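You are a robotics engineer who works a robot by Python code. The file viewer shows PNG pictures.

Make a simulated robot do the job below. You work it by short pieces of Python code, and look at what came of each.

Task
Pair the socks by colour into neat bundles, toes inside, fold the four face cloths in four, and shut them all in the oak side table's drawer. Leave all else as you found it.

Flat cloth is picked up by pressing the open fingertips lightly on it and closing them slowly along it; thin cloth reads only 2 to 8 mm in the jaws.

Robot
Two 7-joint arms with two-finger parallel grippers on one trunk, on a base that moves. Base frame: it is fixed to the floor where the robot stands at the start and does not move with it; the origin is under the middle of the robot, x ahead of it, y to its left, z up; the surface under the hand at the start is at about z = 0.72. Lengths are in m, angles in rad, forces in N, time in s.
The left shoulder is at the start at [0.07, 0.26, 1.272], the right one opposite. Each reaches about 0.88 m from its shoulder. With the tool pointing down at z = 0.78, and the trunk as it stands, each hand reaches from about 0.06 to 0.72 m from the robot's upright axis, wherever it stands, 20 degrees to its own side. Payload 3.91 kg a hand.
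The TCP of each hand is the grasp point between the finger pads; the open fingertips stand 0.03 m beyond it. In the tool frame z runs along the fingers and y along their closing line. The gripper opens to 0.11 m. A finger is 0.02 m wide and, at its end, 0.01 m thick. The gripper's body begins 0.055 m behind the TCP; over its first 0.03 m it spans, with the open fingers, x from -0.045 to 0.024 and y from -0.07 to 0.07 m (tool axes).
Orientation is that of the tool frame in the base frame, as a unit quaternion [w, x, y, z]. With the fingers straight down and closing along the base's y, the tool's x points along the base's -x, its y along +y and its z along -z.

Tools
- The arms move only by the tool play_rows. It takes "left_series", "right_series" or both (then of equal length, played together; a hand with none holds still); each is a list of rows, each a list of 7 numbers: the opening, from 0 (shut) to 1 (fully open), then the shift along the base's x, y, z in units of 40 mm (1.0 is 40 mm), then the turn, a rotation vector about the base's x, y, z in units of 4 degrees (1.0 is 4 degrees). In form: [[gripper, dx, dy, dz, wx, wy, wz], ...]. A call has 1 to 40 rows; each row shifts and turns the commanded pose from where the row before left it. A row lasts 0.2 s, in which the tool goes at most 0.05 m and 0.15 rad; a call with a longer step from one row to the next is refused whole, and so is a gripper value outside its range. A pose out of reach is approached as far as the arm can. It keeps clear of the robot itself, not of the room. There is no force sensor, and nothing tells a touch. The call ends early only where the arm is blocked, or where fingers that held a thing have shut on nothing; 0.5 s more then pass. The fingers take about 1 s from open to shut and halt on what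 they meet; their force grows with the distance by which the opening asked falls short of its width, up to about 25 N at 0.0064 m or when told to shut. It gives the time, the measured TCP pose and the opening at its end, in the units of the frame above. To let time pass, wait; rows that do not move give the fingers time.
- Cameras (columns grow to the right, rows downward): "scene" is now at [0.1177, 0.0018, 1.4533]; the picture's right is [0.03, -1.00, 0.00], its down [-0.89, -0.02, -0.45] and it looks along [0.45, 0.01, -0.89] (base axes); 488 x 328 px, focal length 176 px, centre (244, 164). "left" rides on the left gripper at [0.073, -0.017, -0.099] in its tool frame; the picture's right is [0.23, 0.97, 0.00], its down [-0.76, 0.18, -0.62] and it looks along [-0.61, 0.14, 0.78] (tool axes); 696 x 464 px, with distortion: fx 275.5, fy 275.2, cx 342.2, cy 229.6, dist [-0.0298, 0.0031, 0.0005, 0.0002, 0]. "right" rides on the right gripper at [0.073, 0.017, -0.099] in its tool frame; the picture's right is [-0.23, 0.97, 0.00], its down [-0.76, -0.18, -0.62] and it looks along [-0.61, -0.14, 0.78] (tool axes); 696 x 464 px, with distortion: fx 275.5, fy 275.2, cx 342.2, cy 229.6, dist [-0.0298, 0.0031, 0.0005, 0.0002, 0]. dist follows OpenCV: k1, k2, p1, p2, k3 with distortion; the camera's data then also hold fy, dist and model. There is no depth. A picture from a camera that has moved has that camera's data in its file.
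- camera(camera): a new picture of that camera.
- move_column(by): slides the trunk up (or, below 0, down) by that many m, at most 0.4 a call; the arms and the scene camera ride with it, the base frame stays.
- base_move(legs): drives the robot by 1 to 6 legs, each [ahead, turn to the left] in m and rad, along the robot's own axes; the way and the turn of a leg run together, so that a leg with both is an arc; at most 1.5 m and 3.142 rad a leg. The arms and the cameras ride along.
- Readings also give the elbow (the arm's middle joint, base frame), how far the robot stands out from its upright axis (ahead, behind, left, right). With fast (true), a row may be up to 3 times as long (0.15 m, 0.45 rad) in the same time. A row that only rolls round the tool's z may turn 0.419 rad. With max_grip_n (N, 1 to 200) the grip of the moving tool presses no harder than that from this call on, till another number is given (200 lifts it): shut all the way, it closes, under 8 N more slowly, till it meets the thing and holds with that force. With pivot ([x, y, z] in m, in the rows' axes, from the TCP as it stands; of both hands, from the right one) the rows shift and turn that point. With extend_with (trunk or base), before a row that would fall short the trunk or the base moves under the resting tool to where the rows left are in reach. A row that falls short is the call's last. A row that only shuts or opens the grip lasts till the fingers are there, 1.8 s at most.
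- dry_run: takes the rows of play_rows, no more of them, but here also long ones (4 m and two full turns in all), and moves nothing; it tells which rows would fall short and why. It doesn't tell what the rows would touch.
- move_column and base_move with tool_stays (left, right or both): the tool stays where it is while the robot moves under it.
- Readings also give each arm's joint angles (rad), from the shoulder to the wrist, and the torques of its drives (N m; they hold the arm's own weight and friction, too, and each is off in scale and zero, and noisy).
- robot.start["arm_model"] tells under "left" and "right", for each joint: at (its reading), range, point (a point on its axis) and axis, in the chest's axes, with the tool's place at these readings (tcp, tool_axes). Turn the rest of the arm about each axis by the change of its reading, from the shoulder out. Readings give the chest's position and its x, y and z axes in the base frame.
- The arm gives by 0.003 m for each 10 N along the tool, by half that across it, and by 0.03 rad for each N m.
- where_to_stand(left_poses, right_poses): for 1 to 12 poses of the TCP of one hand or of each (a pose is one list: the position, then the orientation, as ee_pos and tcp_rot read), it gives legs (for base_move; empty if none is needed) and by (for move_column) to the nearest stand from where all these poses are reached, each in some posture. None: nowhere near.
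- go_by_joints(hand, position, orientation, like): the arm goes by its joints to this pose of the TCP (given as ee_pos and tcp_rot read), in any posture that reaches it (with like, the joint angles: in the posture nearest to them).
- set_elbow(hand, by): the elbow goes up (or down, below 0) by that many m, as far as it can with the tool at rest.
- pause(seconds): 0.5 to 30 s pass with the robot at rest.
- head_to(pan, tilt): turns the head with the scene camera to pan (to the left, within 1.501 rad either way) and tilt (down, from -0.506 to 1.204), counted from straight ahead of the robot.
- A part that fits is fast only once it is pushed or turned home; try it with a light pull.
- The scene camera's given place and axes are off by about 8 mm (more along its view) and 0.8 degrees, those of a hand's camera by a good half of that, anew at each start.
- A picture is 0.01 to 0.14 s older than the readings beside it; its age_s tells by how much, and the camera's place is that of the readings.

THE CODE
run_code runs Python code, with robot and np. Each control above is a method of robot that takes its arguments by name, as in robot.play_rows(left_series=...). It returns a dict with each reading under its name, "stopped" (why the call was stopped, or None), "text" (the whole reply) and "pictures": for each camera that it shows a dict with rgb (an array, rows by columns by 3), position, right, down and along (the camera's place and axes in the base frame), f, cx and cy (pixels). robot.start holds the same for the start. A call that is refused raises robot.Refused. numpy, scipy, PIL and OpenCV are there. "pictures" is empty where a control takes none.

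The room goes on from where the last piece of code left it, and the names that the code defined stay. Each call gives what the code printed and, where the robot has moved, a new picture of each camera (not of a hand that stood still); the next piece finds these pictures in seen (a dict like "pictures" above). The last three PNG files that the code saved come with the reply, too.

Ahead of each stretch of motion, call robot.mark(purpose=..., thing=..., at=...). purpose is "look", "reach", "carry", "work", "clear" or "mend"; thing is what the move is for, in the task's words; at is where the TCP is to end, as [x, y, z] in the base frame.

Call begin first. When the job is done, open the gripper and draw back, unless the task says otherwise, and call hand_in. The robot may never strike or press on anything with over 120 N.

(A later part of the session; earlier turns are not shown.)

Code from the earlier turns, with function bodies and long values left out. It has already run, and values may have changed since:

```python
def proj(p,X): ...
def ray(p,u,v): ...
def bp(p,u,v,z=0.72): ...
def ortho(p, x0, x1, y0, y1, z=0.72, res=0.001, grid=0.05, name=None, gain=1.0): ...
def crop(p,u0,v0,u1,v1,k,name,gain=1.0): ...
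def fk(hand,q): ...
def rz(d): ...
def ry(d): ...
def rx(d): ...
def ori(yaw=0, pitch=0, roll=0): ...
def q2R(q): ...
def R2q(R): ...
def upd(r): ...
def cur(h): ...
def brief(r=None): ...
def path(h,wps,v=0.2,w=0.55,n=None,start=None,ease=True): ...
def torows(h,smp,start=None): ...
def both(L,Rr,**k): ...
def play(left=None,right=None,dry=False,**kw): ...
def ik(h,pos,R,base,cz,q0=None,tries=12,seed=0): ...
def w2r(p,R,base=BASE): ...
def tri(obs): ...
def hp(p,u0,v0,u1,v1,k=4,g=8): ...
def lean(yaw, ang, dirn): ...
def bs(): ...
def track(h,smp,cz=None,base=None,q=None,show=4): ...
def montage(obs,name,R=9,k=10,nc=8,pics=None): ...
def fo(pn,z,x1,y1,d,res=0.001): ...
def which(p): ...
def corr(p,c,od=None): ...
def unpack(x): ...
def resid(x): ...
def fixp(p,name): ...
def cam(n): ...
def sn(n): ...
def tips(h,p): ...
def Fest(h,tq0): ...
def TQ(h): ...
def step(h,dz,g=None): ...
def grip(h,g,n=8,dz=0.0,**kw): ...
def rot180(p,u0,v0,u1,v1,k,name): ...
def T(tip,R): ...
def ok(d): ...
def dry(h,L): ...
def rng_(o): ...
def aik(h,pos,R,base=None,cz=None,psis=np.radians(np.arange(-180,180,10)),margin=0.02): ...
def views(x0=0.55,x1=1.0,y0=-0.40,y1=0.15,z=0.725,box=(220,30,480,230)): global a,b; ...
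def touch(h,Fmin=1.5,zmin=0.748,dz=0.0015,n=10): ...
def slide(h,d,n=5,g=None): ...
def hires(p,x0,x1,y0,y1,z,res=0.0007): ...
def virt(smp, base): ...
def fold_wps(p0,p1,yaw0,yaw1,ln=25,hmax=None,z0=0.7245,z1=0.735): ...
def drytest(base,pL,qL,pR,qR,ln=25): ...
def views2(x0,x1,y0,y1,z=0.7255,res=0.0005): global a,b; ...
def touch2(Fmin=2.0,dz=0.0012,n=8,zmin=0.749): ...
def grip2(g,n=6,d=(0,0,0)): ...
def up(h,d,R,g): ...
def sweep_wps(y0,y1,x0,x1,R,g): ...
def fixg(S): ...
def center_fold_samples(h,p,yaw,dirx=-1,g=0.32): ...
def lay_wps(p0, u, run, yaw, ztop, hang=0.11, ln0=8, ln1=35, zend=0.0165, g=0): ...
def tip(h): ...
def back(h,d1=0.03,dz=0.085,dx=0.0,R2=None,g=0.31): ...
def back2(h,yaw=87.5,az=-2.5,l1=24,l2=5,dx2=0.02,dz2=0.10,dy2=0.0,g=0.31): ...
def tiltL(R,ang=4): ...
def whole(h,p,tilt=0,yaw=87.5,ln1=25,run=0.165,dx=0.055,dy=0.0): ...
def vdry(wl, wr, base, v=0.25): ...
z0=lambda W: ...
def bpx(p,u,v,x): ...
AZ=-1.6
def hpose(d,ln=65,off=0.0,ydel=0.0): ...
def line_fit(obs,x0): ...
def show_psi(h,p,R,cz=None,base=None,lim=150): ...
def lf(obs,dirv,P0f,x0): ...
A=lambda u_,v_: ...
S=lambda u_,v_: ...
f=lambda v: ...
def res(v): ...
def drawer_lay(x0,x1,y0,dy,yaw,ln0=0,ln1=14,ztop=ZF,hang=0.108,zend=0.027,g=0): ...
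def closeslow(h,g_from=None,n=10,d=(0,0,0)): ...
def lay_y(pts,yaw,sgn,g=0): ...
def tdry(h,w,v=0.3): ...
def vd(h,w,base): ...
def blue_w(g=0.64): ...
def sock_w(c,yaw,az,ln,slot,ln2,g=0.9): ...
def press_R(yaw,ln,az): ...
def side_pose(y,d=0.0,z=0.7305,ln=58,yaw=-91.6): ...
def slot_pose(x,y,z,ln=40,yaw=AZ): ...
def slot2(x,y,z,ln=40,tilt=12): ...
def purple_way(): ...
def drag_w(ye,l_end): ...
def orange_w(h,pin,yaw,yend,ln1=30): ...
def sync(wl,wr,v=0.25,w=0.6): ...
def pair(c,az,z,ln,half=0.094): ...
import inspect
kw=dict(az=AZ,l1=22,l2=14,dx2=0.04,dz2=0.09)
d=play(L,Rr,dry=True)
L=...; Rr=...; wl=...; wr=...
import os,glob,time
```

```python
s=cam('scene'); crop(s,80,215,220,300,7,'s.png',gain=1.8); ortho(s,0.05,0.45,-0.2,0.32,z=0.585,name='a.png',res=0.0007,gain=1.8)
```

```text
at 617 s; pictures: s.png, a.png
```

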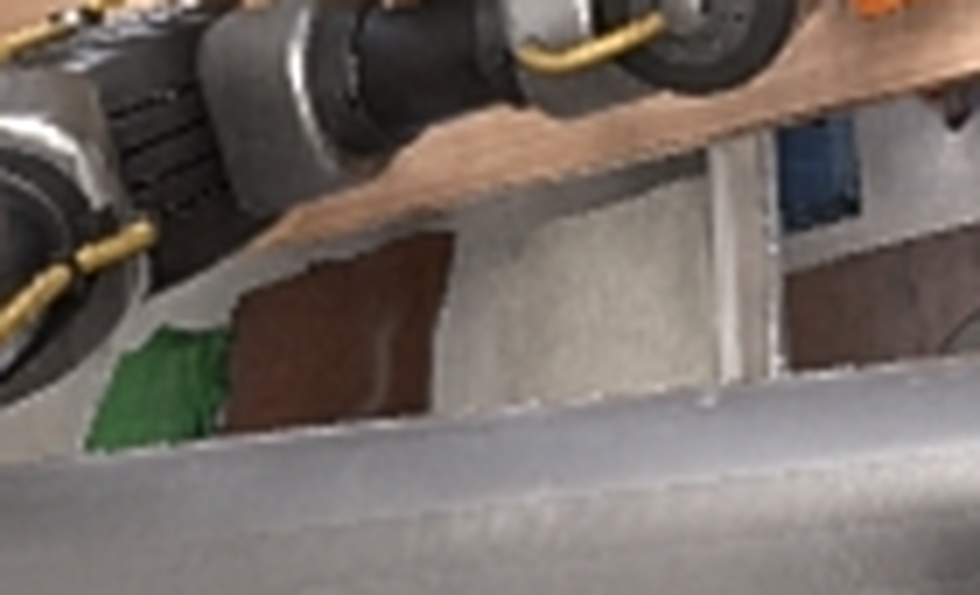

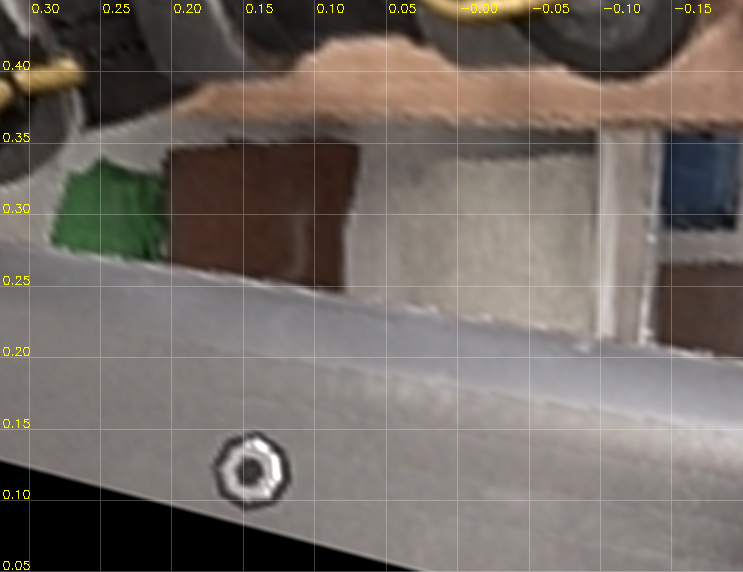

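```python
yaw=-181.0
Rv=ori(yaw); PX,PY=0.424,-0.343
w_app=[(np.array([0.425,-0.31,0.85]),lean(-140,6,AZ),0.5),(np.array([PX,PY,0.80]),Rv,0.64),(np.array([PX,PY,0.772]),Rv,0.64)]
w_lift=[(np.array([PX,PY,0.755]),Rv,0),(np.array([PX,PY,0.878]),Rv,0)]
w_car=[(np.array([0.33,-0.12,0.885]),ori(yaw),0),(np.array([0.19,0.04,0.85]),ori(yaw),0)]
w_lay=lay_y([(0.146,0.080,0.725,0),(0.146,0.064,0.677,3),(0.146,0.016,0.655,9),(0.146,-0.034,0.63,15),(0.146,-0.072,0.607,20)],yaw,-1)
W=w_app+w_lift+w_car+w_lay
tdry('left',w_app+w_lift)
tdry('left',W)
for p,R,g in [w_app[-1],w_lift[-1],w_car[0],w_car[1],w_lay[1],w_lay[-1]]: show_psi('left',p,R)
```

```text
left 25 left hand would fall short: row 25 (row 25: joint 6 at its end (1 is at the shoulder); short by 0.026 m and 0.0 rad; another posture of the arm reaches the last pose; with extend_with the robot looks for a place from which the rows are in reach)
left 24 left hand would fall short: row 12, 13, 14, 15, 16, 17, 18, 19, 20, 21, 22 (row 12: joint 6 at its end (1 is at the shoulder); short by 0.007 m and 0.0 rad; another posture of the arm reaches the last pose; with extend_with the robot looks for a place from which the rows are in reach)
[ 0.424 -0.343  0.772] [(-20, -1.17, -1.84, -1.7, [0.19, -0.2, 0.95]), (0, 0.0, -1.76, -2.5, [0.18, -0.15, 0.93]), (80, -1.32, -0.53, -0.2, [0.43, -0.11, 1.09]), (100, -1.1, -0.34, -0.0, [0.45, -0.14, 1.15]), (120, -0.85, -0.19, 0.1, [0.46, -0.17, 1.2])]
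[ 0.424 -0.343  0.878] [(100, -1.26, -0.24, 0.2, [0.48, -0.13, 1.22]), (120, -0.96, -0.13, 0.3, [0.48, -0.16, 1.28]), (140, -0.65, -0.05, 0.4, [0.47, -0.21, 1.33])]
[ 0.33  -0.12   0.885] [(120, -1.09, -0.58, 0.2, [0.46, 0.06, 1.25])]
[0.19 0.04 0.85] [(-80, -0.96, -1.9, 1.9, [0.3, -0.22, 1.0]), (20, 0.24, -1.96, 2.2, [-0.03, -0.16, 0.95]), (40, 0.47, -1.95, 2.3, [-0.07, -0.1, 0.96]), (60, 0.71, -1.93, 2.3, [-0.09, -0.04, 0.98]), (80, 0.96, -1.9, 2.4, [-0.09, 0.03, 1.0]), (100, 1.21, -1.86, 2.4, [-0.07, 0.1, 1.02]), (120, -1.2, -0.86, -0.7, [0.13, 0.27, 1.17]), (140, -0.81, -0.89, -0.8, [0.19, 0.28, 1.21])]
[0.146 0.062 0.707] [(-80, 1.08, -1.09, -0.3, [0.34, -0.11, 1.0]), (-60, 1.25, -1.19, -0.0, [0.28, -0.17, 0.97]), (-40, 1.33, -1.32, 0.3, [0.18, -0.2, 0.95]), (60, -1.27, -1.21, -2.6, [-0.08, -0.07, 0.97]), (80, -1.11, -1.1, -2.3, [-0.11, 0.01, 1.0]), (100, -0.92, -1.01, -2.1, [-0.1, 0.1, 1.04]), (120, -0.7, -0.94, -1.9, [-0.05, 0.18, 1.08]), (140, -0.48, -0.89, -1.7, [0.02, 0.23, 1.11])]
[ 0.146 -0.082  0.635] [(-80, 1.09, -0.91, 2.5, [-0.08, -0.11, 0.97]), (-60, 1.27, -1.16, 2.9, [-0.03, -0.01, 0.96]), (80, -1.27, -1.17, -0.1, [0.26, 0.04, 0.97]), (100, -1.11, -0.93, 0.3, [0.33, -0.05, 0.99])]
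at 617 s; pictures: scene
```

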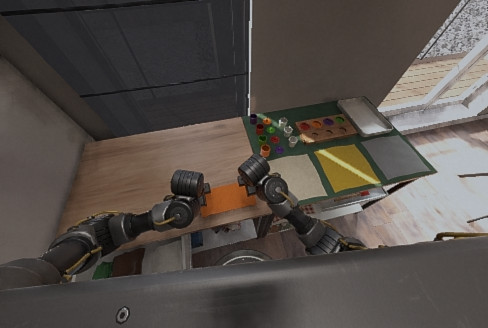

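```python
bx,by=-0.0034,-0.3297
for base in [(bx,by,-9.57,1.33),(bx,by,-9.57,1.36),(bx,by,-9.57,1.39),(bx,by,0,1.33),(bx,by,5,1.30),(bx,by,5,1.34)]:
    vd('left',W,base)
```

```text
(-9.57, 1.33) left 24 left hand would fall short: row 14, 15, 16, 17, 18, 19, 20, 21, 22, 23 (row 14: joint 6 at its end (1 is at the shoulder); short by 0.068 m and 0.0 rad; another posture of the arm reaches the last pose; with extend_with the robot looks for a place from which the rows are in reach)
(-9.57, 1.36) left 24 left hand would fall short: row 17, 18, 19, 20, 21, 22 (row 17: the arm would meet the robot's body; short by 0.076 m and 0.0 rad; another posture of the arm reaches the last pose; with extend_with the robot looks for a place from which the rows are in reach)
(-9.57, 1.39) left 24 every row is in reach
(0, 1.33) left 25 left hand would fall short: row 7, 8, 9, 10, 11, 12, 13, 14, 15, 16, 17, 18, 19, 20, 21, 22, 23 (row 7: the arm would meet the other arm; short by 0.01 m and 0.122 rad; another posture of the arm reaches the last pose; with extend_with the robot looks for a place from which the rows are in reach)
(5, 1.3) left 25 left hand would fall short: row 5, 6, 7, 8, 9, 10, 11, 12, 13, 14, 15, 16, 17, 18, 19, 20, 21, 22, 23 (row 5: the arm would meet the other arm; short by 0.008 m and 0.052 rad; another posture of the arm reaches the last pose; with extend_with the robot looks for a place from which the rows are in re
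(5, 1.34) left 25 left hand would fall short: row 5, 6, 7, 8, 9, 10, 11, 12, 13, 14, 15, 17, 18, 19, 20, 21, 22, 23 (row 5: the arm would meet the other arm; short by 0.007 m and 0.052 rad; another posture of the arm reaches the last pose; with extend_with the robot looks for a place from which the rows are in reach)
at 617 s; pictures: scene
```

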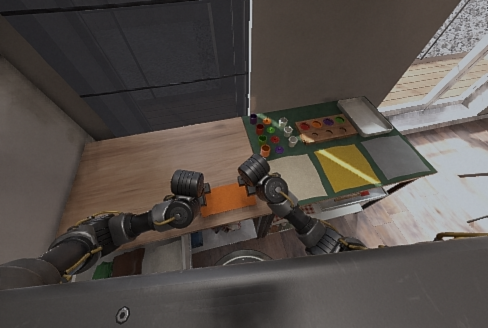

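```python
robot.mark(purpose='reach',thing='orange face cloth (second fold)',at=[PX,PY,0.772])
upd(robot.move_column(by=0.092)); brief()
pr_,Rr_=cur('right')
wr=[(np.array([0.38,-0.60,0.95]),lean(70,14,AZ),0.31)]
w_app=[(np.array([0.425,-0.315,0.87]),lean(-145,5,AZ),0.52),(np.array([PX,PY,0.81]),Rv,0.64),(np.array([PX,PY,0.785]),Rv,0.64)]
L,Rr=both(w_app,wr,v=0.2,w=0.7)
d=play(L,Rr,dry=True)
if ok(d):
    play(L,Rr); brief()
    a=cam('left'); ortho(a,0.30,0.56,-0.52,-0.18,z=0.7265,name='a.png',res=0.0005)
    tdry('left',w_lift+w_car+w_lay)
```

```text
t 618.5 stopped None base [-0.0033, -0.3297, -0.167] chest z 1.3905
left [0.4184, -0.2624, 0.9505] z [ 0.245 -0.013 -0.969] y [ 0.969 -0.028  0.246] gap 0.0332 
   q [0.52, 0.398, -1.375, 2.039, 1.155, -1.943, -1.201] tq [13.17, 1.11, 4.64, 5.73, -0.03, 0.15, -0.03] elb [0.308, 0.002, 1.081]
right [0.4136, -0.4505, 0.9495] z [ 0.244 -0.007 -0.97 ] y [-0.969  0.032 -0.244] gap 0.0329 
   q [0.187, 0.01, -0.667, 1.897, -0.003, -1.826, -1.026] tq [8.07, -3.4, 1.66, 8.58, 0.1, -0.19, 0.02] elb [0.118, -0.599, 1.023]
dry: [15, 15] every row is in reach
left err mm [0.8 1.  0.3] deg 0.35
right err mm [-0.6 -0.1 -0.4] deg 0.27
t 622.8 stopped None base [-0.0033, -0.3297, -0.167] chest z 1.3908
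left [0.4248, -0.342, 0.7853] z [ 0.002  0.002 -1.   ] y [-0.012 -1.    -0.002] gap 0.0694 
   q [0.159, -0.115, -0.546, 1.312, 0.281, -1.506, -2.716] tq [11.69, -7.38, 0.11, 6.68, -0.03, 0.0, -0.04] elb [0.182, -0.158, 1.026]
right [0.3794, -0.6001, 0.9496] z [ 0.244 -0.008 -0.97 ] y [-0.912  0.337 -0.232] gap 0.0329 
   q [-0.003, 0.07, -0.253, 2.091, 0.141, -1.827, -1.257] tq [6.86, 1.31, 1.52, 8.39, -0.01, -0.02, -0.05] elb [0.048, -0.622, 1.013]
left 30 every row is in reach
at 623 s; pictures: scene, right, left, a.png
```

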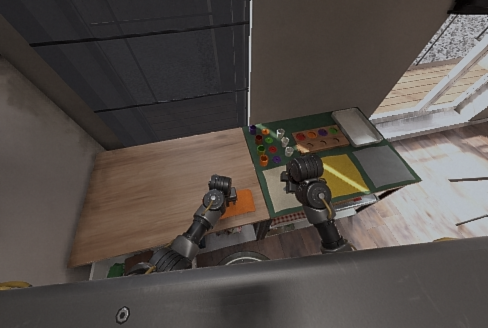

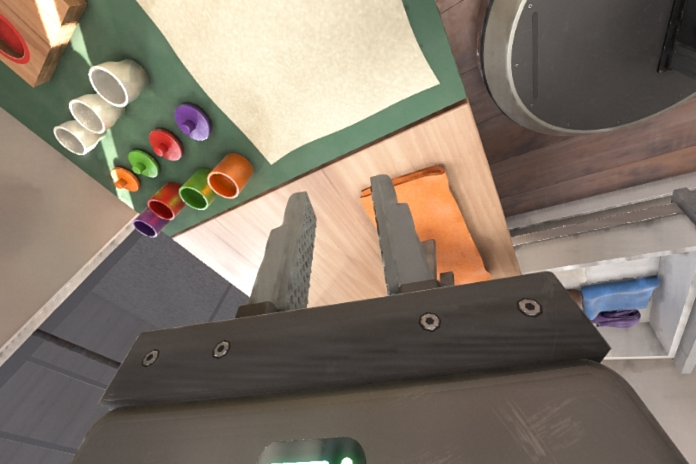

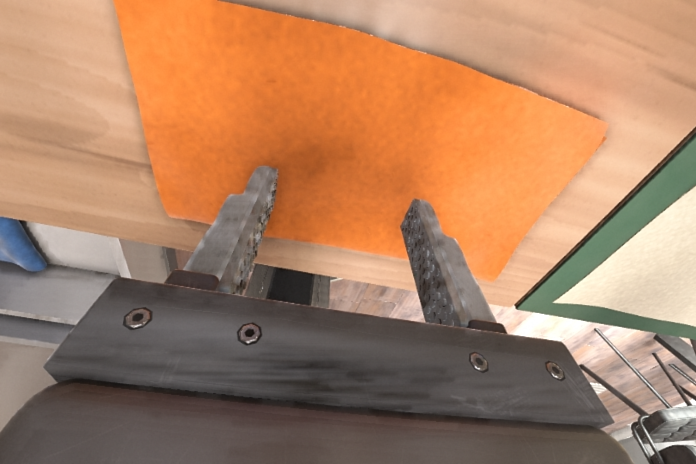

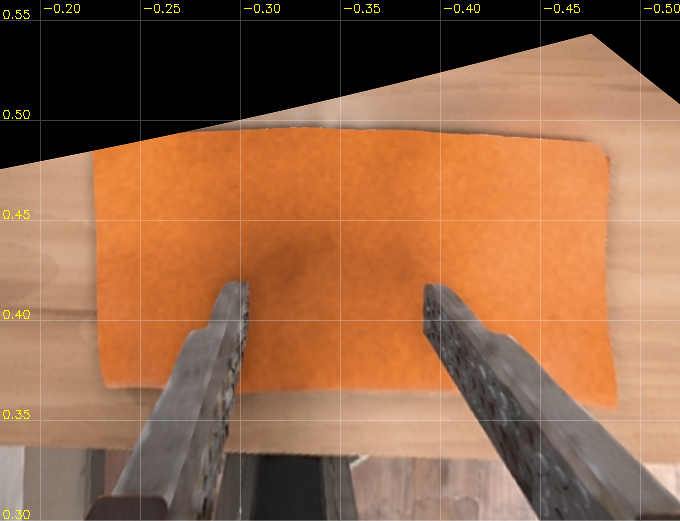

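```python
robot.mark(purpose='reach',thing='orange face cloth (second fold)',at=[PX,PY,0.755])
play(path('left',[(np.array([PX,PY,0.7595]),Rv,0.64)],v=0.08))
tq0=TQ('left'); step('left',-0.003); print(cur('left')[0],Fest('left',tq0))
step('left',-0.001); print(cur('left')[0],Fest('left',tq0))
```

```text
left err mm [-0.2  0.   0.1] deg 0.27
[ 0.4236 -0.3431  0.7579] 2.792093099567834
[ 0.4236 -0.3431  0.7573] 2.6720169001571312
at 625 s; pictures: scene, left
```

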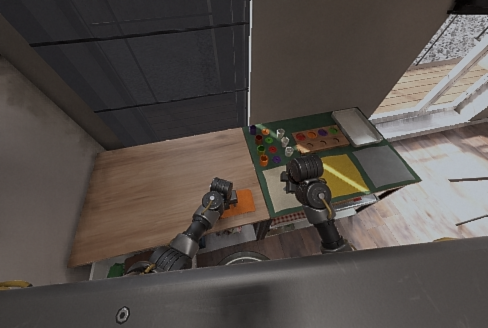

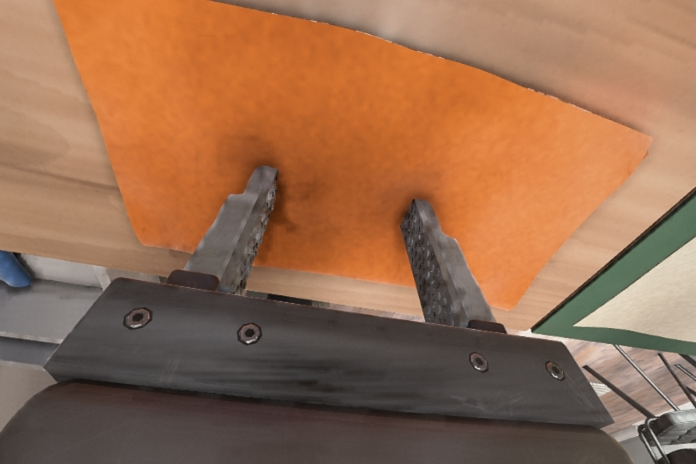

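```python
robot.mark(purpose='work',thing='orange face cloth (second fold)',at=[PX,PY,0.757])
closeslow('left',n=11); brief()
```

```text
t 630.2 stopped None base [-0.0033, -0.3297, -0.167] chest z 1.3909
left [0.4237, -0.3436, 0.7578] z [ 0.002 -0.    -1.   ] y [-0.022 -1.    -0.   ] gap 0.01 
   q [0.171, -0.117, -0.511, 1.206, 0.11, -1.41, -2.587] tq [8.57, -5.89, -0.42, 5.54, -0.09, 0.13, -0.03] elb [0.186, -0.159, 1.027]
right [0.3791, -0.6001, 0.9497] z [ 0.245 -0.007 -0.969] y [-0.911  0.339 -0.233] gap 0.0329 
   q [-0.003, 0.07, -0.253, 2.091, 0.141, -1.827, -1.257] tq [6.49, 1.05, 1.5, 8.49, 0.03, -0.09, -0.05] elb [0.048, -0.622, 1.013]
at 630 s; pictures: scene, left
```

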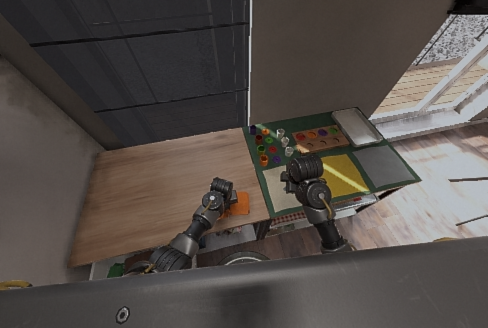

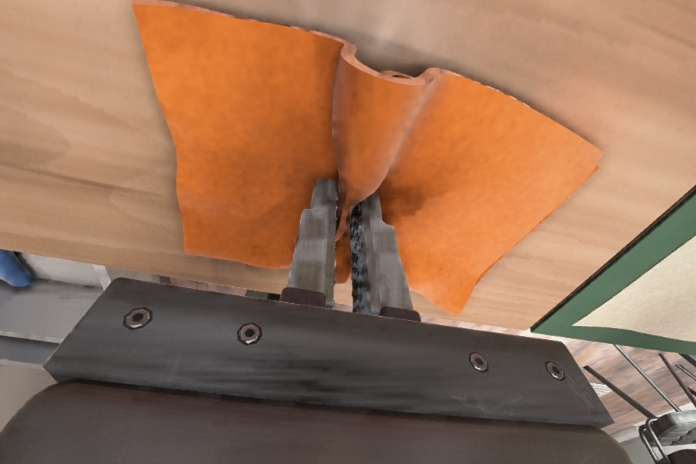

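```python
w1=[(np.array([PX,PY,0.83]),Rv,0),(np.array([PX-0.005,PY+0.01,0.878]),Rv,0),(np.array([0.36,-0.21,0.885]),Rv,0),(np.array([0.275,-0.085,0.88]),Rv,0)]
L=path('left',w1,v=0.14); d=play(L,dry=True)
if ok(d):
    robot.mark(purpose='carry',thing='orange face cloth',at=[0.146,-0.082,0.635])
    play(L); brief()
    a=cam('left'); ortho(a,0.05,0.40,-0.16,0.32,z=0.585,name='a.png',res=0.0006)
    b=cam('right')
```

```text
dry: [18] every row is in reach
left err mm [-0.6  1.  -1.1] deg 0.36
t 636.0 stopped None base [-0.0033, -0.3297, -0.167] chest z 1.3906
left [0.2744, -0.084, 0.8789] z [-0.002 -0.006 -1.   ] y [-0.018 -1.     0.006] gap 0.01 
   q [0.948, 0.833, -1.97, 2.224, -1.045, -0.838, -0.185] tq [11.39, 5.76, 4.27, 4.73, 0.08, -0.06, -0.07] elb [0.363, 0.137, 1.22]
right [0.3793, -0.5998, 0.9497] z [ 0.244 -0.008 -0.97 ] y [-0.912  0.337 -0.232] gap 0.0329 
   q [-0.003, 0.07, -0.253, 2.093, 0.141, -1.829, -1.257] tq [6.74, 1.72, 1.27, 8.53, 0.0, -0.08, -0.02] elb [0.048, -0.622, 1.013]
at 636 s; pictures: scene, left, a.png
```

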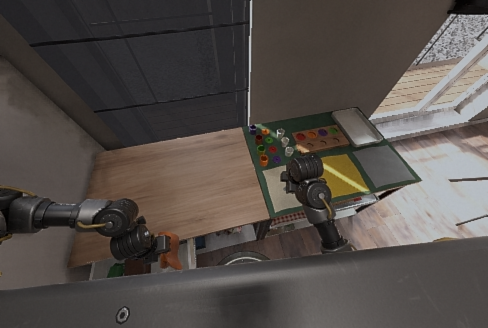

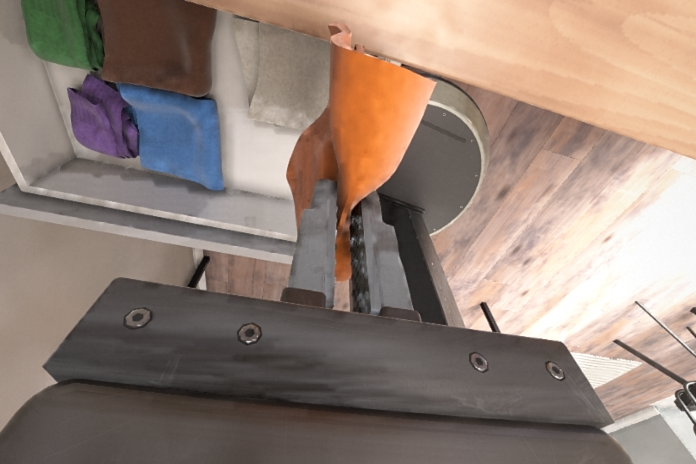

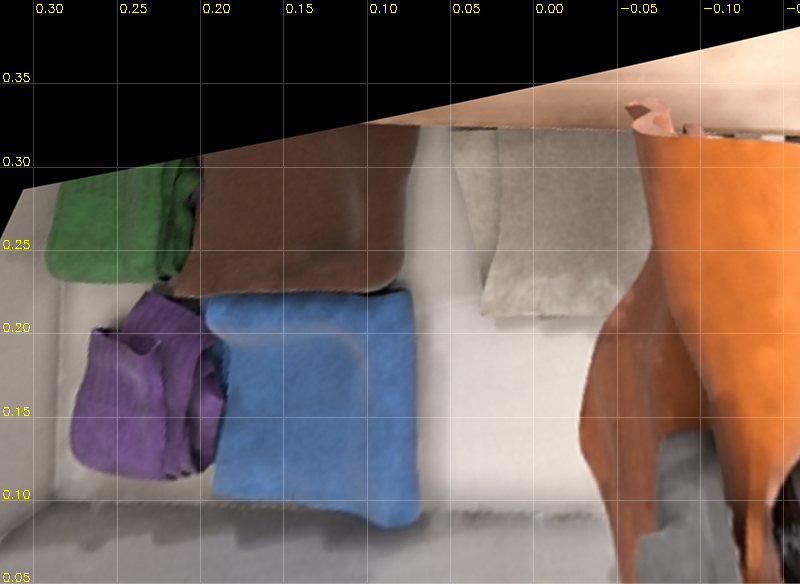

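```python
crop(a,230,0,470,300,3,'a.png')
for uv in [(435,82),(332,40),(287,172),(300,138),(330,105),(296,225)]:
    print(uv,[np.round(bp(a,*uv,z=z),3) for z in (0.73,0.78)])
s=cam('scene'); crop(s,130,210,220,290,8,'s.png',gain=1.8)
crop(b,400,150,696,420,3,'b.png')
```

```text
(435, 82) [array([ 0.324, -0.151,  0.73 ]), array([ 0.33 , -0.133,  0.78 ])]
(332, 40) [array([ 0.334, -0.065,  0.73 ]), array([ 0.337, -0.065,  0.78 ])]
(287, 172) [array([ 0.219, -0.044,  0.73 ]), array([ 0.246, -0.048,  0.78 ])]
(300, 138) [array([ 0.255, -0.052,  0.73 ]), array([ 0.275, -0.055,  0.78 ])]
(330, 105) [array([ 0.289, -0.072,  0.73 ]), array([ 0.301, -0.071,  0.78 ])]
(296, 225) [array([ 0.156, -0.06 ,  0.73 ]), array([ 0.196, -0.061,  0.78 ])]
at 637 s; pictures: a.png, s.png, b.png
```

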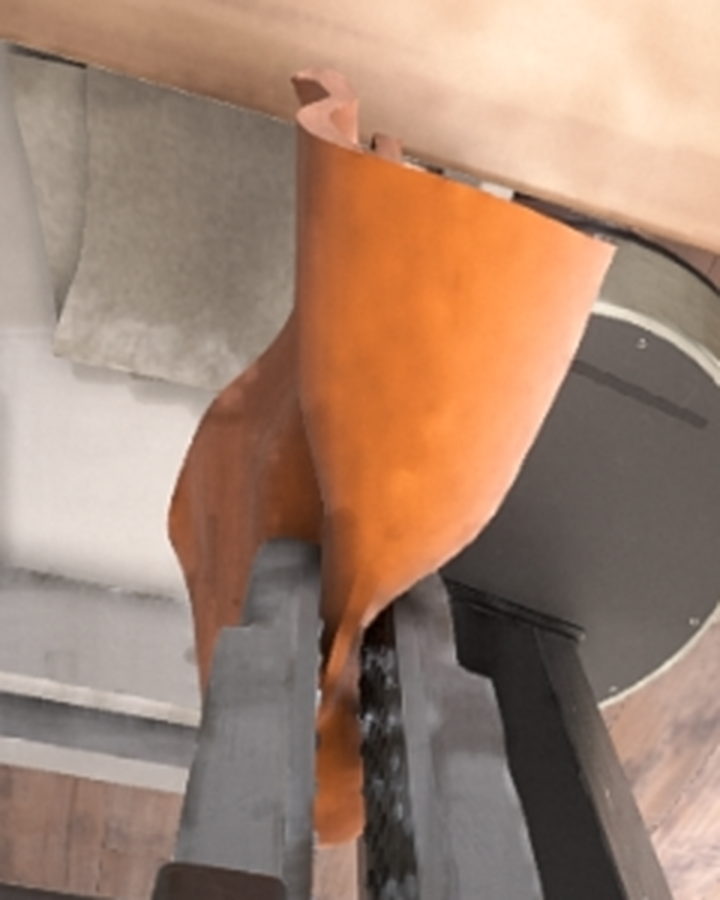

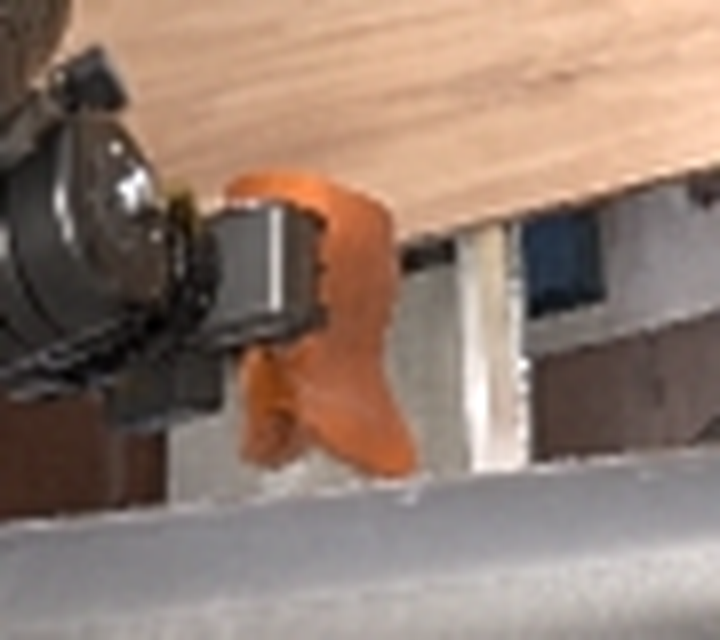

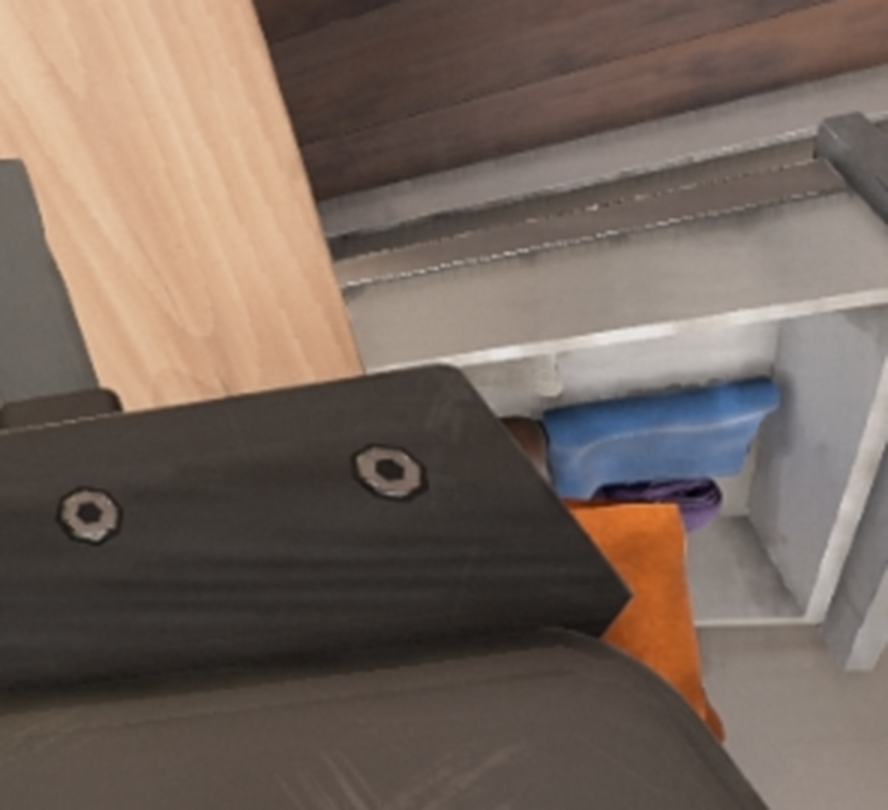

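```python
w2=[(np.array([0.21,0.05,0.865]),Rv,0)]+lay_y([(0.172,0.125,0.77,0),(0.166,0.125,0.708,0),(0.158,0.07,0.683,3),(0.152,0.015,0.657,9),(0.150,-0.034,0.631,15),(0.150,-0.068,0.608,20)],yaw,-1)
L=path('left',w2,v=0.13); d=play(L,dry=True)
for p,R,g in w2: show_psi('left',p,R,lim=180)
```

```text
dry: [26] every row is in reach
[0.21  0.05  0.865] [(-100, 1.25, -0.87, -0.7, [0.42, -0.06, 1.18]), (20, 0.58, -1.73, 2.1, [-0.04, -0.13, 1.04]), (40, 1.11, -1.76, 2.0, [-0.05, -0.04, 1.05]), (100, -1.25, -0.87, -1.2, [0.04, 0.22, 1.18]), (120, -0.93, -0.83, -1.1, [0.1, 0.26, 1.22]), (140, -0.62, -0.81, -1.1, [0.18, 0.27, 1.26]), (160, -0.31, -0.8, -1.0, [0.25, 0.25, 1.29])]
[0.172 0.125 0.8  ] [(-180, 0.0, -0.57, -1.3, [0.21, 0.26, 1.27]), (-80, 1.22, -0.89, -0.5, [0.36, -0.03, 1.11]), (80, -1.22, -0.89, -2.1, [-0.07, 0.1, 1.11]), (100, -0.99, -0.77, -2.0, [-0.05, 0.17, 1.16]), (120, -0.75, -0.68, -1.8, [-0.01, 0.22, 1.2]), (140, -0.51, -0.62, -1.6, [0.05, 0.26, 1.24]), (160, -0.25, -0.58, -1.5, [0.13, 0.27, 1.26]), (160, -0.25, -0.58, -1.5, [0.13, 0.27, 1.26])]
[0.166 0.125 0.738] [(-180, 0.0, -0.49, -1.3, [0.2, 0.24, 1.22]), (-160, 0.21, -0.51, -1.1, [0.27, 0.21, 1.21]), (-80, 0.93, -0.89, -0.1, [0.33, -0.04, 1.09]), (-60, 1.01, -1.06, 0.2, [0.28, -0.1, 1.05]), (-40, 0.94, -1.23, 0.6, [0.21, -0.14, 1.03]), (-20, 0.54, -1.34, 1.2, [0.14, -0.16, 1.02]), (20, -0.54, -1.34, 2.4, [0.05, -0.14, 1.02]), (60, -1.01, -1.06, -2.8, [-0.05, -0.01, 1.05]), (80, -0.93, -0.89, -2.5, [-0.06, 0.06, 1.09]), (100, -0.79, -0.75, -2.3, [-0.05, 0.13, 1.13]), (120, -0.62, -0.64, -2.0, [-0.01, 0.19, 1.16]), (140, -0.42, -0.56, -1.8, [0.05, 0.23, 1.19]), (160, -0.21, -0.51, -1.5, [0.12, 0.25, 1.21]), (160, -0.21, -0.51, -1.5, [0.12, 0.25, 1.21])]
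[0.158 0.068 0.713] [(-180, -0.02, -0.68, -1.2, [0.21, 0.21, 1.17]), (-160, 0.14, -0.69, -0.9, [0.29, 0.16, 1.17]), (-80, 0.57, -0.99, 0.4, [0.3, -0.15, 1.07]), (-60, 0.5, -1.09, 0.9, [0.22, -0.2, 1.05]), (40, -0.26, -1.17, 2.4, [-0.01, -0.17, 1.04]), (60, -0.45, -1.12, 2.8, [-0.05, -0.11, 1.05]), (80, -0.56, -1.02, -3.0, [-0.08, -0.03, 1.07]), (100, -0.55, -0.91, -2.5, [-0.08, 0.07, 1.1]), (120, -0.46, -0.82, -2.2, [-0.03, 0.15, 1.13]), (140, -0.34, -0.74, -1.8, [0.04, 0.2, 1.15]), (160, -0.18, -0.7, -1.5, [0.12, 0.22, 1.17]), (160, -0.18, -0.7, -1.5, [0.12, 0.22, 1.17])]
[0.152 0.01  0.687] [(-180, -0.16, -0.87, -0.7, [0.29, 0.11, 1.12]), (-120, 0.07, -0.83, 0.8, [0.29, -0.21, 1.08]), (80, 0.15, -0.95, 2.5, [-0.05, -0.17, 1.06]), (100, 0.12, -0.96, 2.7, [-0.08, -0.11, 1.06]), (120, 0.03, -0.98, -2.9, [-0.08, 0.01, 1.08]), (140, -0.11, -0.97, -2.1, [0.01, 0.14, 1.1]), (160, -0.17, -0.92, -1.4, [0.16, 0.17, 1.12])]
[ 0.15  -0.042  0.66 ] [(140, -0.53, -0.88, -0.3, [0.3, 0.02, 1.08])]
[ 0.15  -0.078  0.636] [(-100, 0.64, -0.57, 2.5, [-0.03, -0.18, 1.05]), (-80, 0.74, -0.8, 3.0, [-0.04, -0.09, 1.04]), (-60, 0.56, -1.09, -2.6, [0.02, 0.02, 1.04]), (-40, 0.37, -1.16, -2.3, [0.05, 0.04, 1.04]), (80, 0.03, -1.19, -1.8, [0.11, 0.07, 1.04]), (100, -0.72, -0.93, -0.4, [0.26, -0.01, 1.05])]
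at 637 s; pictures: scene
```

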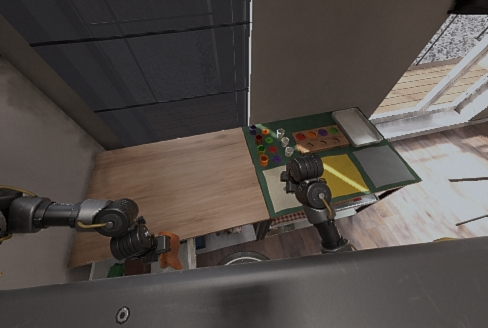

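```python
L=path('left',w2[:5],v=0.12); play(L); brief()
a=cam('left'); ortho(a,0.05,0.30,-0.16,0.24,z=0.585,name='a.png',res=0.0005)
```

```text
left err mm [ 0.2 -0.2 -1. ] deg 0.09
t 642.2 stopped None base [-0.0033, -0.3297, -0.167] chest z 1.3905
left [0.1521, 0.0101, 0.6856] z [ 0.003  0.157 -0.988] y [-0.018 -0.987 -0.157] gap 0.0097 
   q [0.342, 0.805, -1.958, 1.611, -0.183, -0.89, -1.03] tq [3.37, 10.27, 0.01, 3.67, -0.06, -0.23, -0.07] elb [0.23, 0.151, 1.12]
right [0.3794, -0.5999, 0.9497] z [ 0.244 -0.008 -0.97 ] y [-0.912  0.337 -0.232] gap 0.0329 
   q [-0.003, 0.072, -0.253, 2.093, 0.141, -1.829, -1.257] tq [6.7, 0.73, 1.8, 8.53, 0.02, -0.06, -0.06] elb [0.048, -0.622, 1.013]
at 642 s; pictures: scene, left, a.png
```

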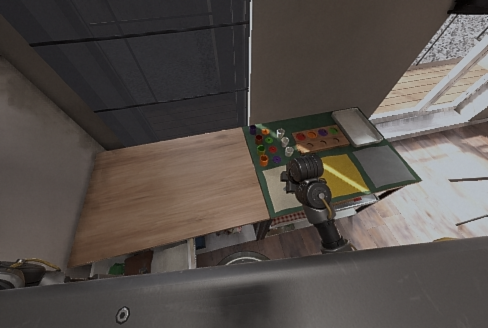

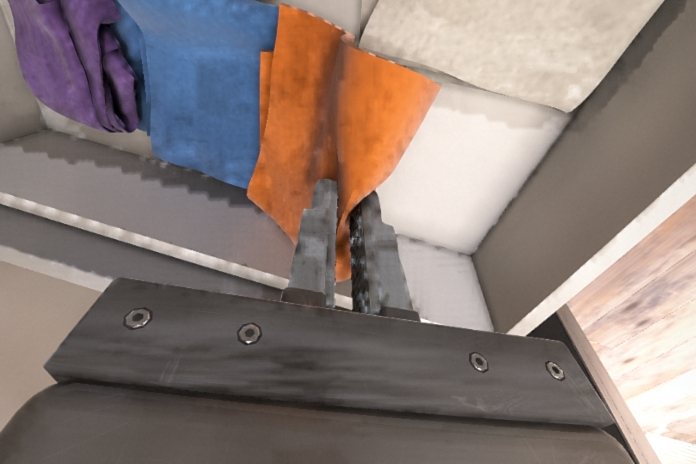

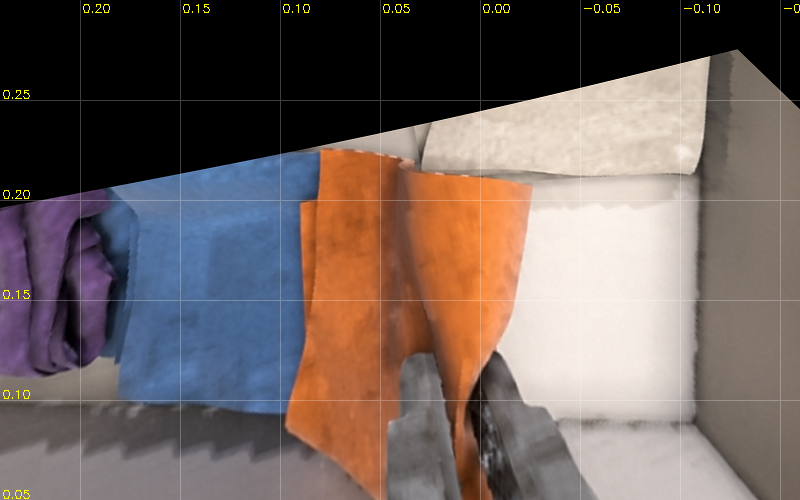

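```python
crop(a,220,0,480,290,3,'a.png')
b=cam('right'); crop(b,400,150,696,420,3,'b.png')
```

```text
at 642 s; pictures: a.png, b.png
```

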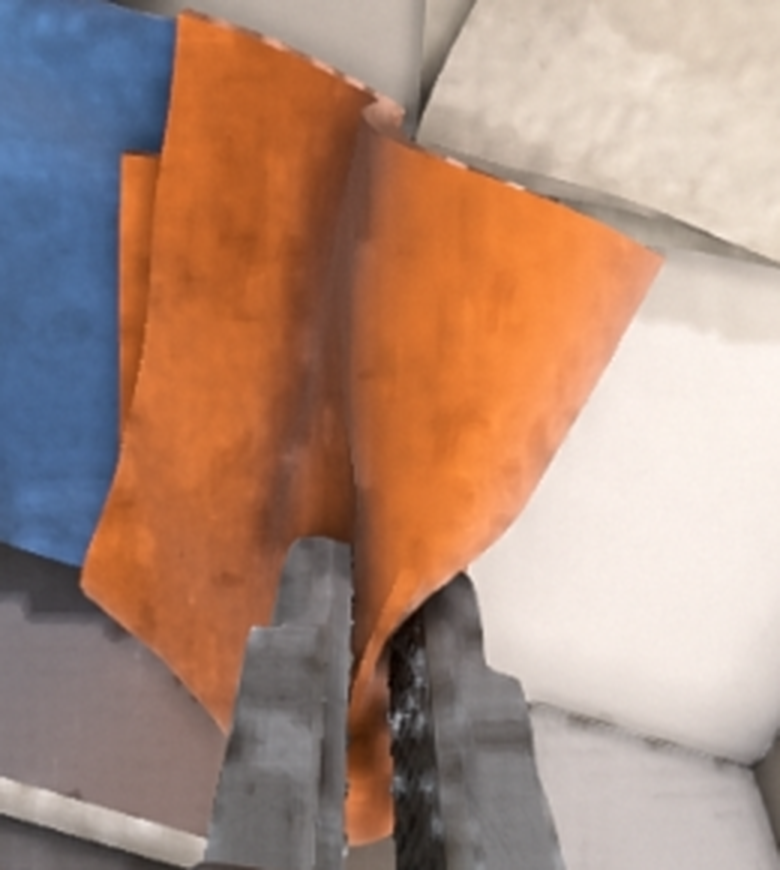

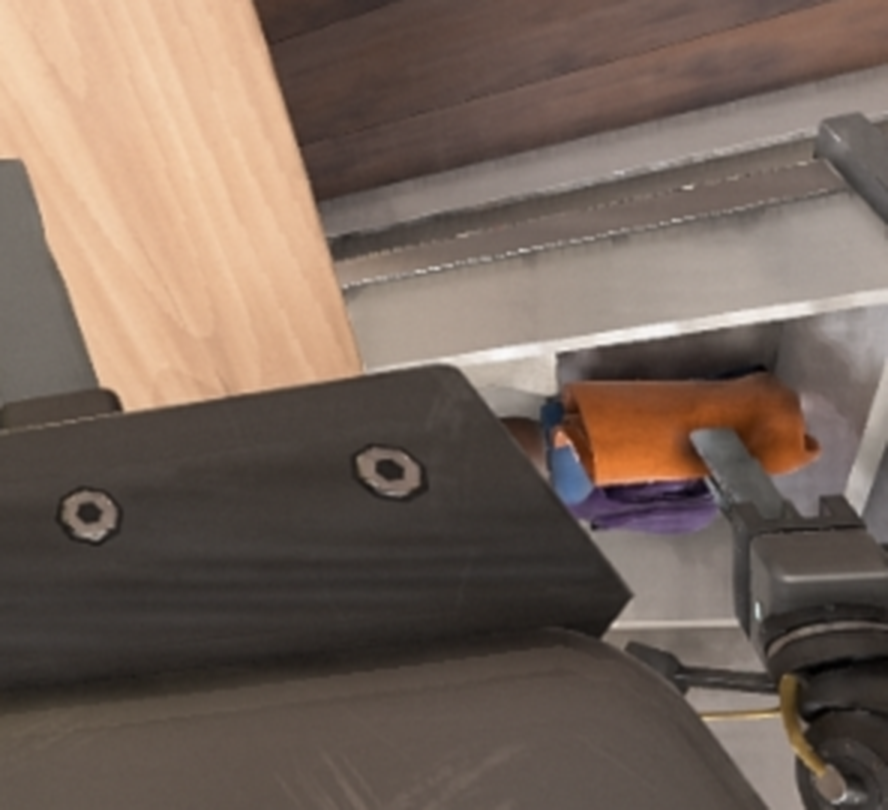

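```python
L=path('left',w2[5:],v=0.10); play(L); brief()
a=cam('left'); ortho(a,0.05,0.30,-0.16,0.24,z=0.585,name='a.png',res=0.0005)
```

```text
left err mm [-0.2 -0.5  0.1] deg 0.42
t 644.1 stopped None base [-0.0033, -0.3297, -0.167] chest z 1.3905
left [0.1495, -0.0788, 0.6363] z [ 0.015  0.346 -0.938] y [-0.016 -0.938 -0.347] gap 0.0095 
   q [0.232, 0.459, -1.714, 1.293, -0.559, -1.1, -0.859] tq [4.49, 3.53, 1.03, 3.72, -0.37, -0.26, -0.08] elb [0.205, 0.04, 1.046]
right [0.3793, -0.6001, 0.9496] z [ 0.244 -0.008 -0.97 ] y [-0.912  0.337 -0.232] gap 0.0329 
   q [-0.003, 0.072, -0.253, 2.093, 0.141, -1.829, -1.257] tq [6.4, 0.53, 1.71, 8.48, 0.01, -0.06, -0.06] elb [0.048, -0.622, 1.013]
at 644 s; pictures: scene, left, a.png
```

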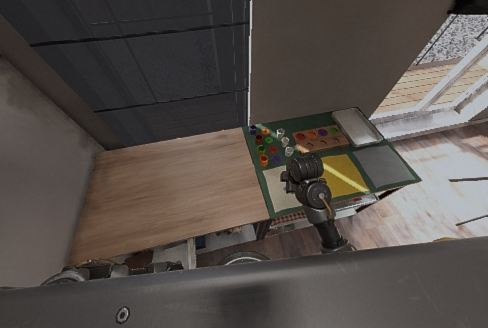

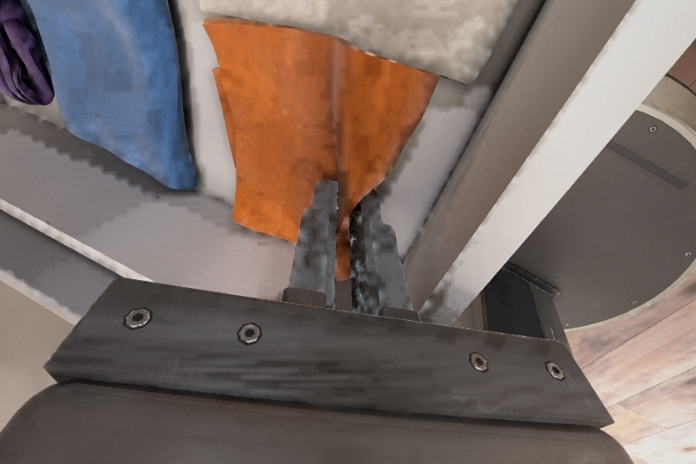

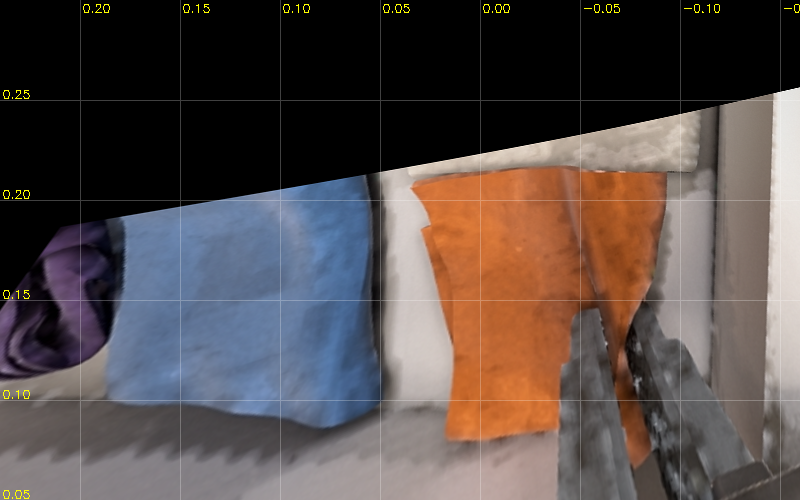

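```python
t=tip('left')
wrel=lay_y([(t[0],t[1]-0.002,t[2]+0.001,12)],yaw,-1,g=0.2)+lay_y([(t[0],t[1]-0.002,t[2]+0.012,6)],yaw,-1,g=0.27)+lay_y([(t[0]+0.01,t[1]+0.005,0.68,2),(0.225,-0.03,0.735,0)],yaw,-1,g=0.3)
L=path('left',wrel[:2],v=0.03,w=0.25,ease=False)
L2=path('left',wrel[2:],v=0.15,start=wrel[1][:2]); L2=[(p,R,0.27+0.03*(i+1)/len(L2)) for i,(p,R,g) in enumerate(L2)]
d=play(L+L2,dry=True)
if ok(d):
    robot.mark(purpose='clear',thing='orange face cloth',at=[0.225,-0.03,0.765])
    play(L+L2); brief()
    a=cam('left'); ortho(a,0.05,0.36,-0.16,0.32,z=0.585,name='a.png',res=0.0005)
```

```text
dry: [12] every row is in reach
left err mm [0.2 0.3 0.2] deg 0.39
t 647.0 stopped None base [-0.0033, -0.3297, -0.167] chest z 1.3909
left [0.2252, -0.0297, 0.7652] z [-0.006  0.002 -1.   ] y [-0.02  -1.    -0.002] gap 0.0324 
   q [0.522, 0.941, -1.85, 1.887, -0.449, -0.827, -0.918] tq [7.06, 10.33, 2.45, 4.03, 0.01, 0.04, -0.09] elb [0.268, 0.18, 1.173]
right [0.3793, -0.6, 0.9496] z [ 0.244 -0.008 -0.97 ] y [-0.912  0.337 -0.232] gap 0.0329 
   q [-0.003, 0.07, -0.253, 2.091, 0.141, -1.827, -1.257] tq [6.89, 1.2, 1.55, 8.5, 0.01, -0.03, -0.05] elb [0.048, -0.622, 1.013]
at 647 s; pictures: scene, left, a.png
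```

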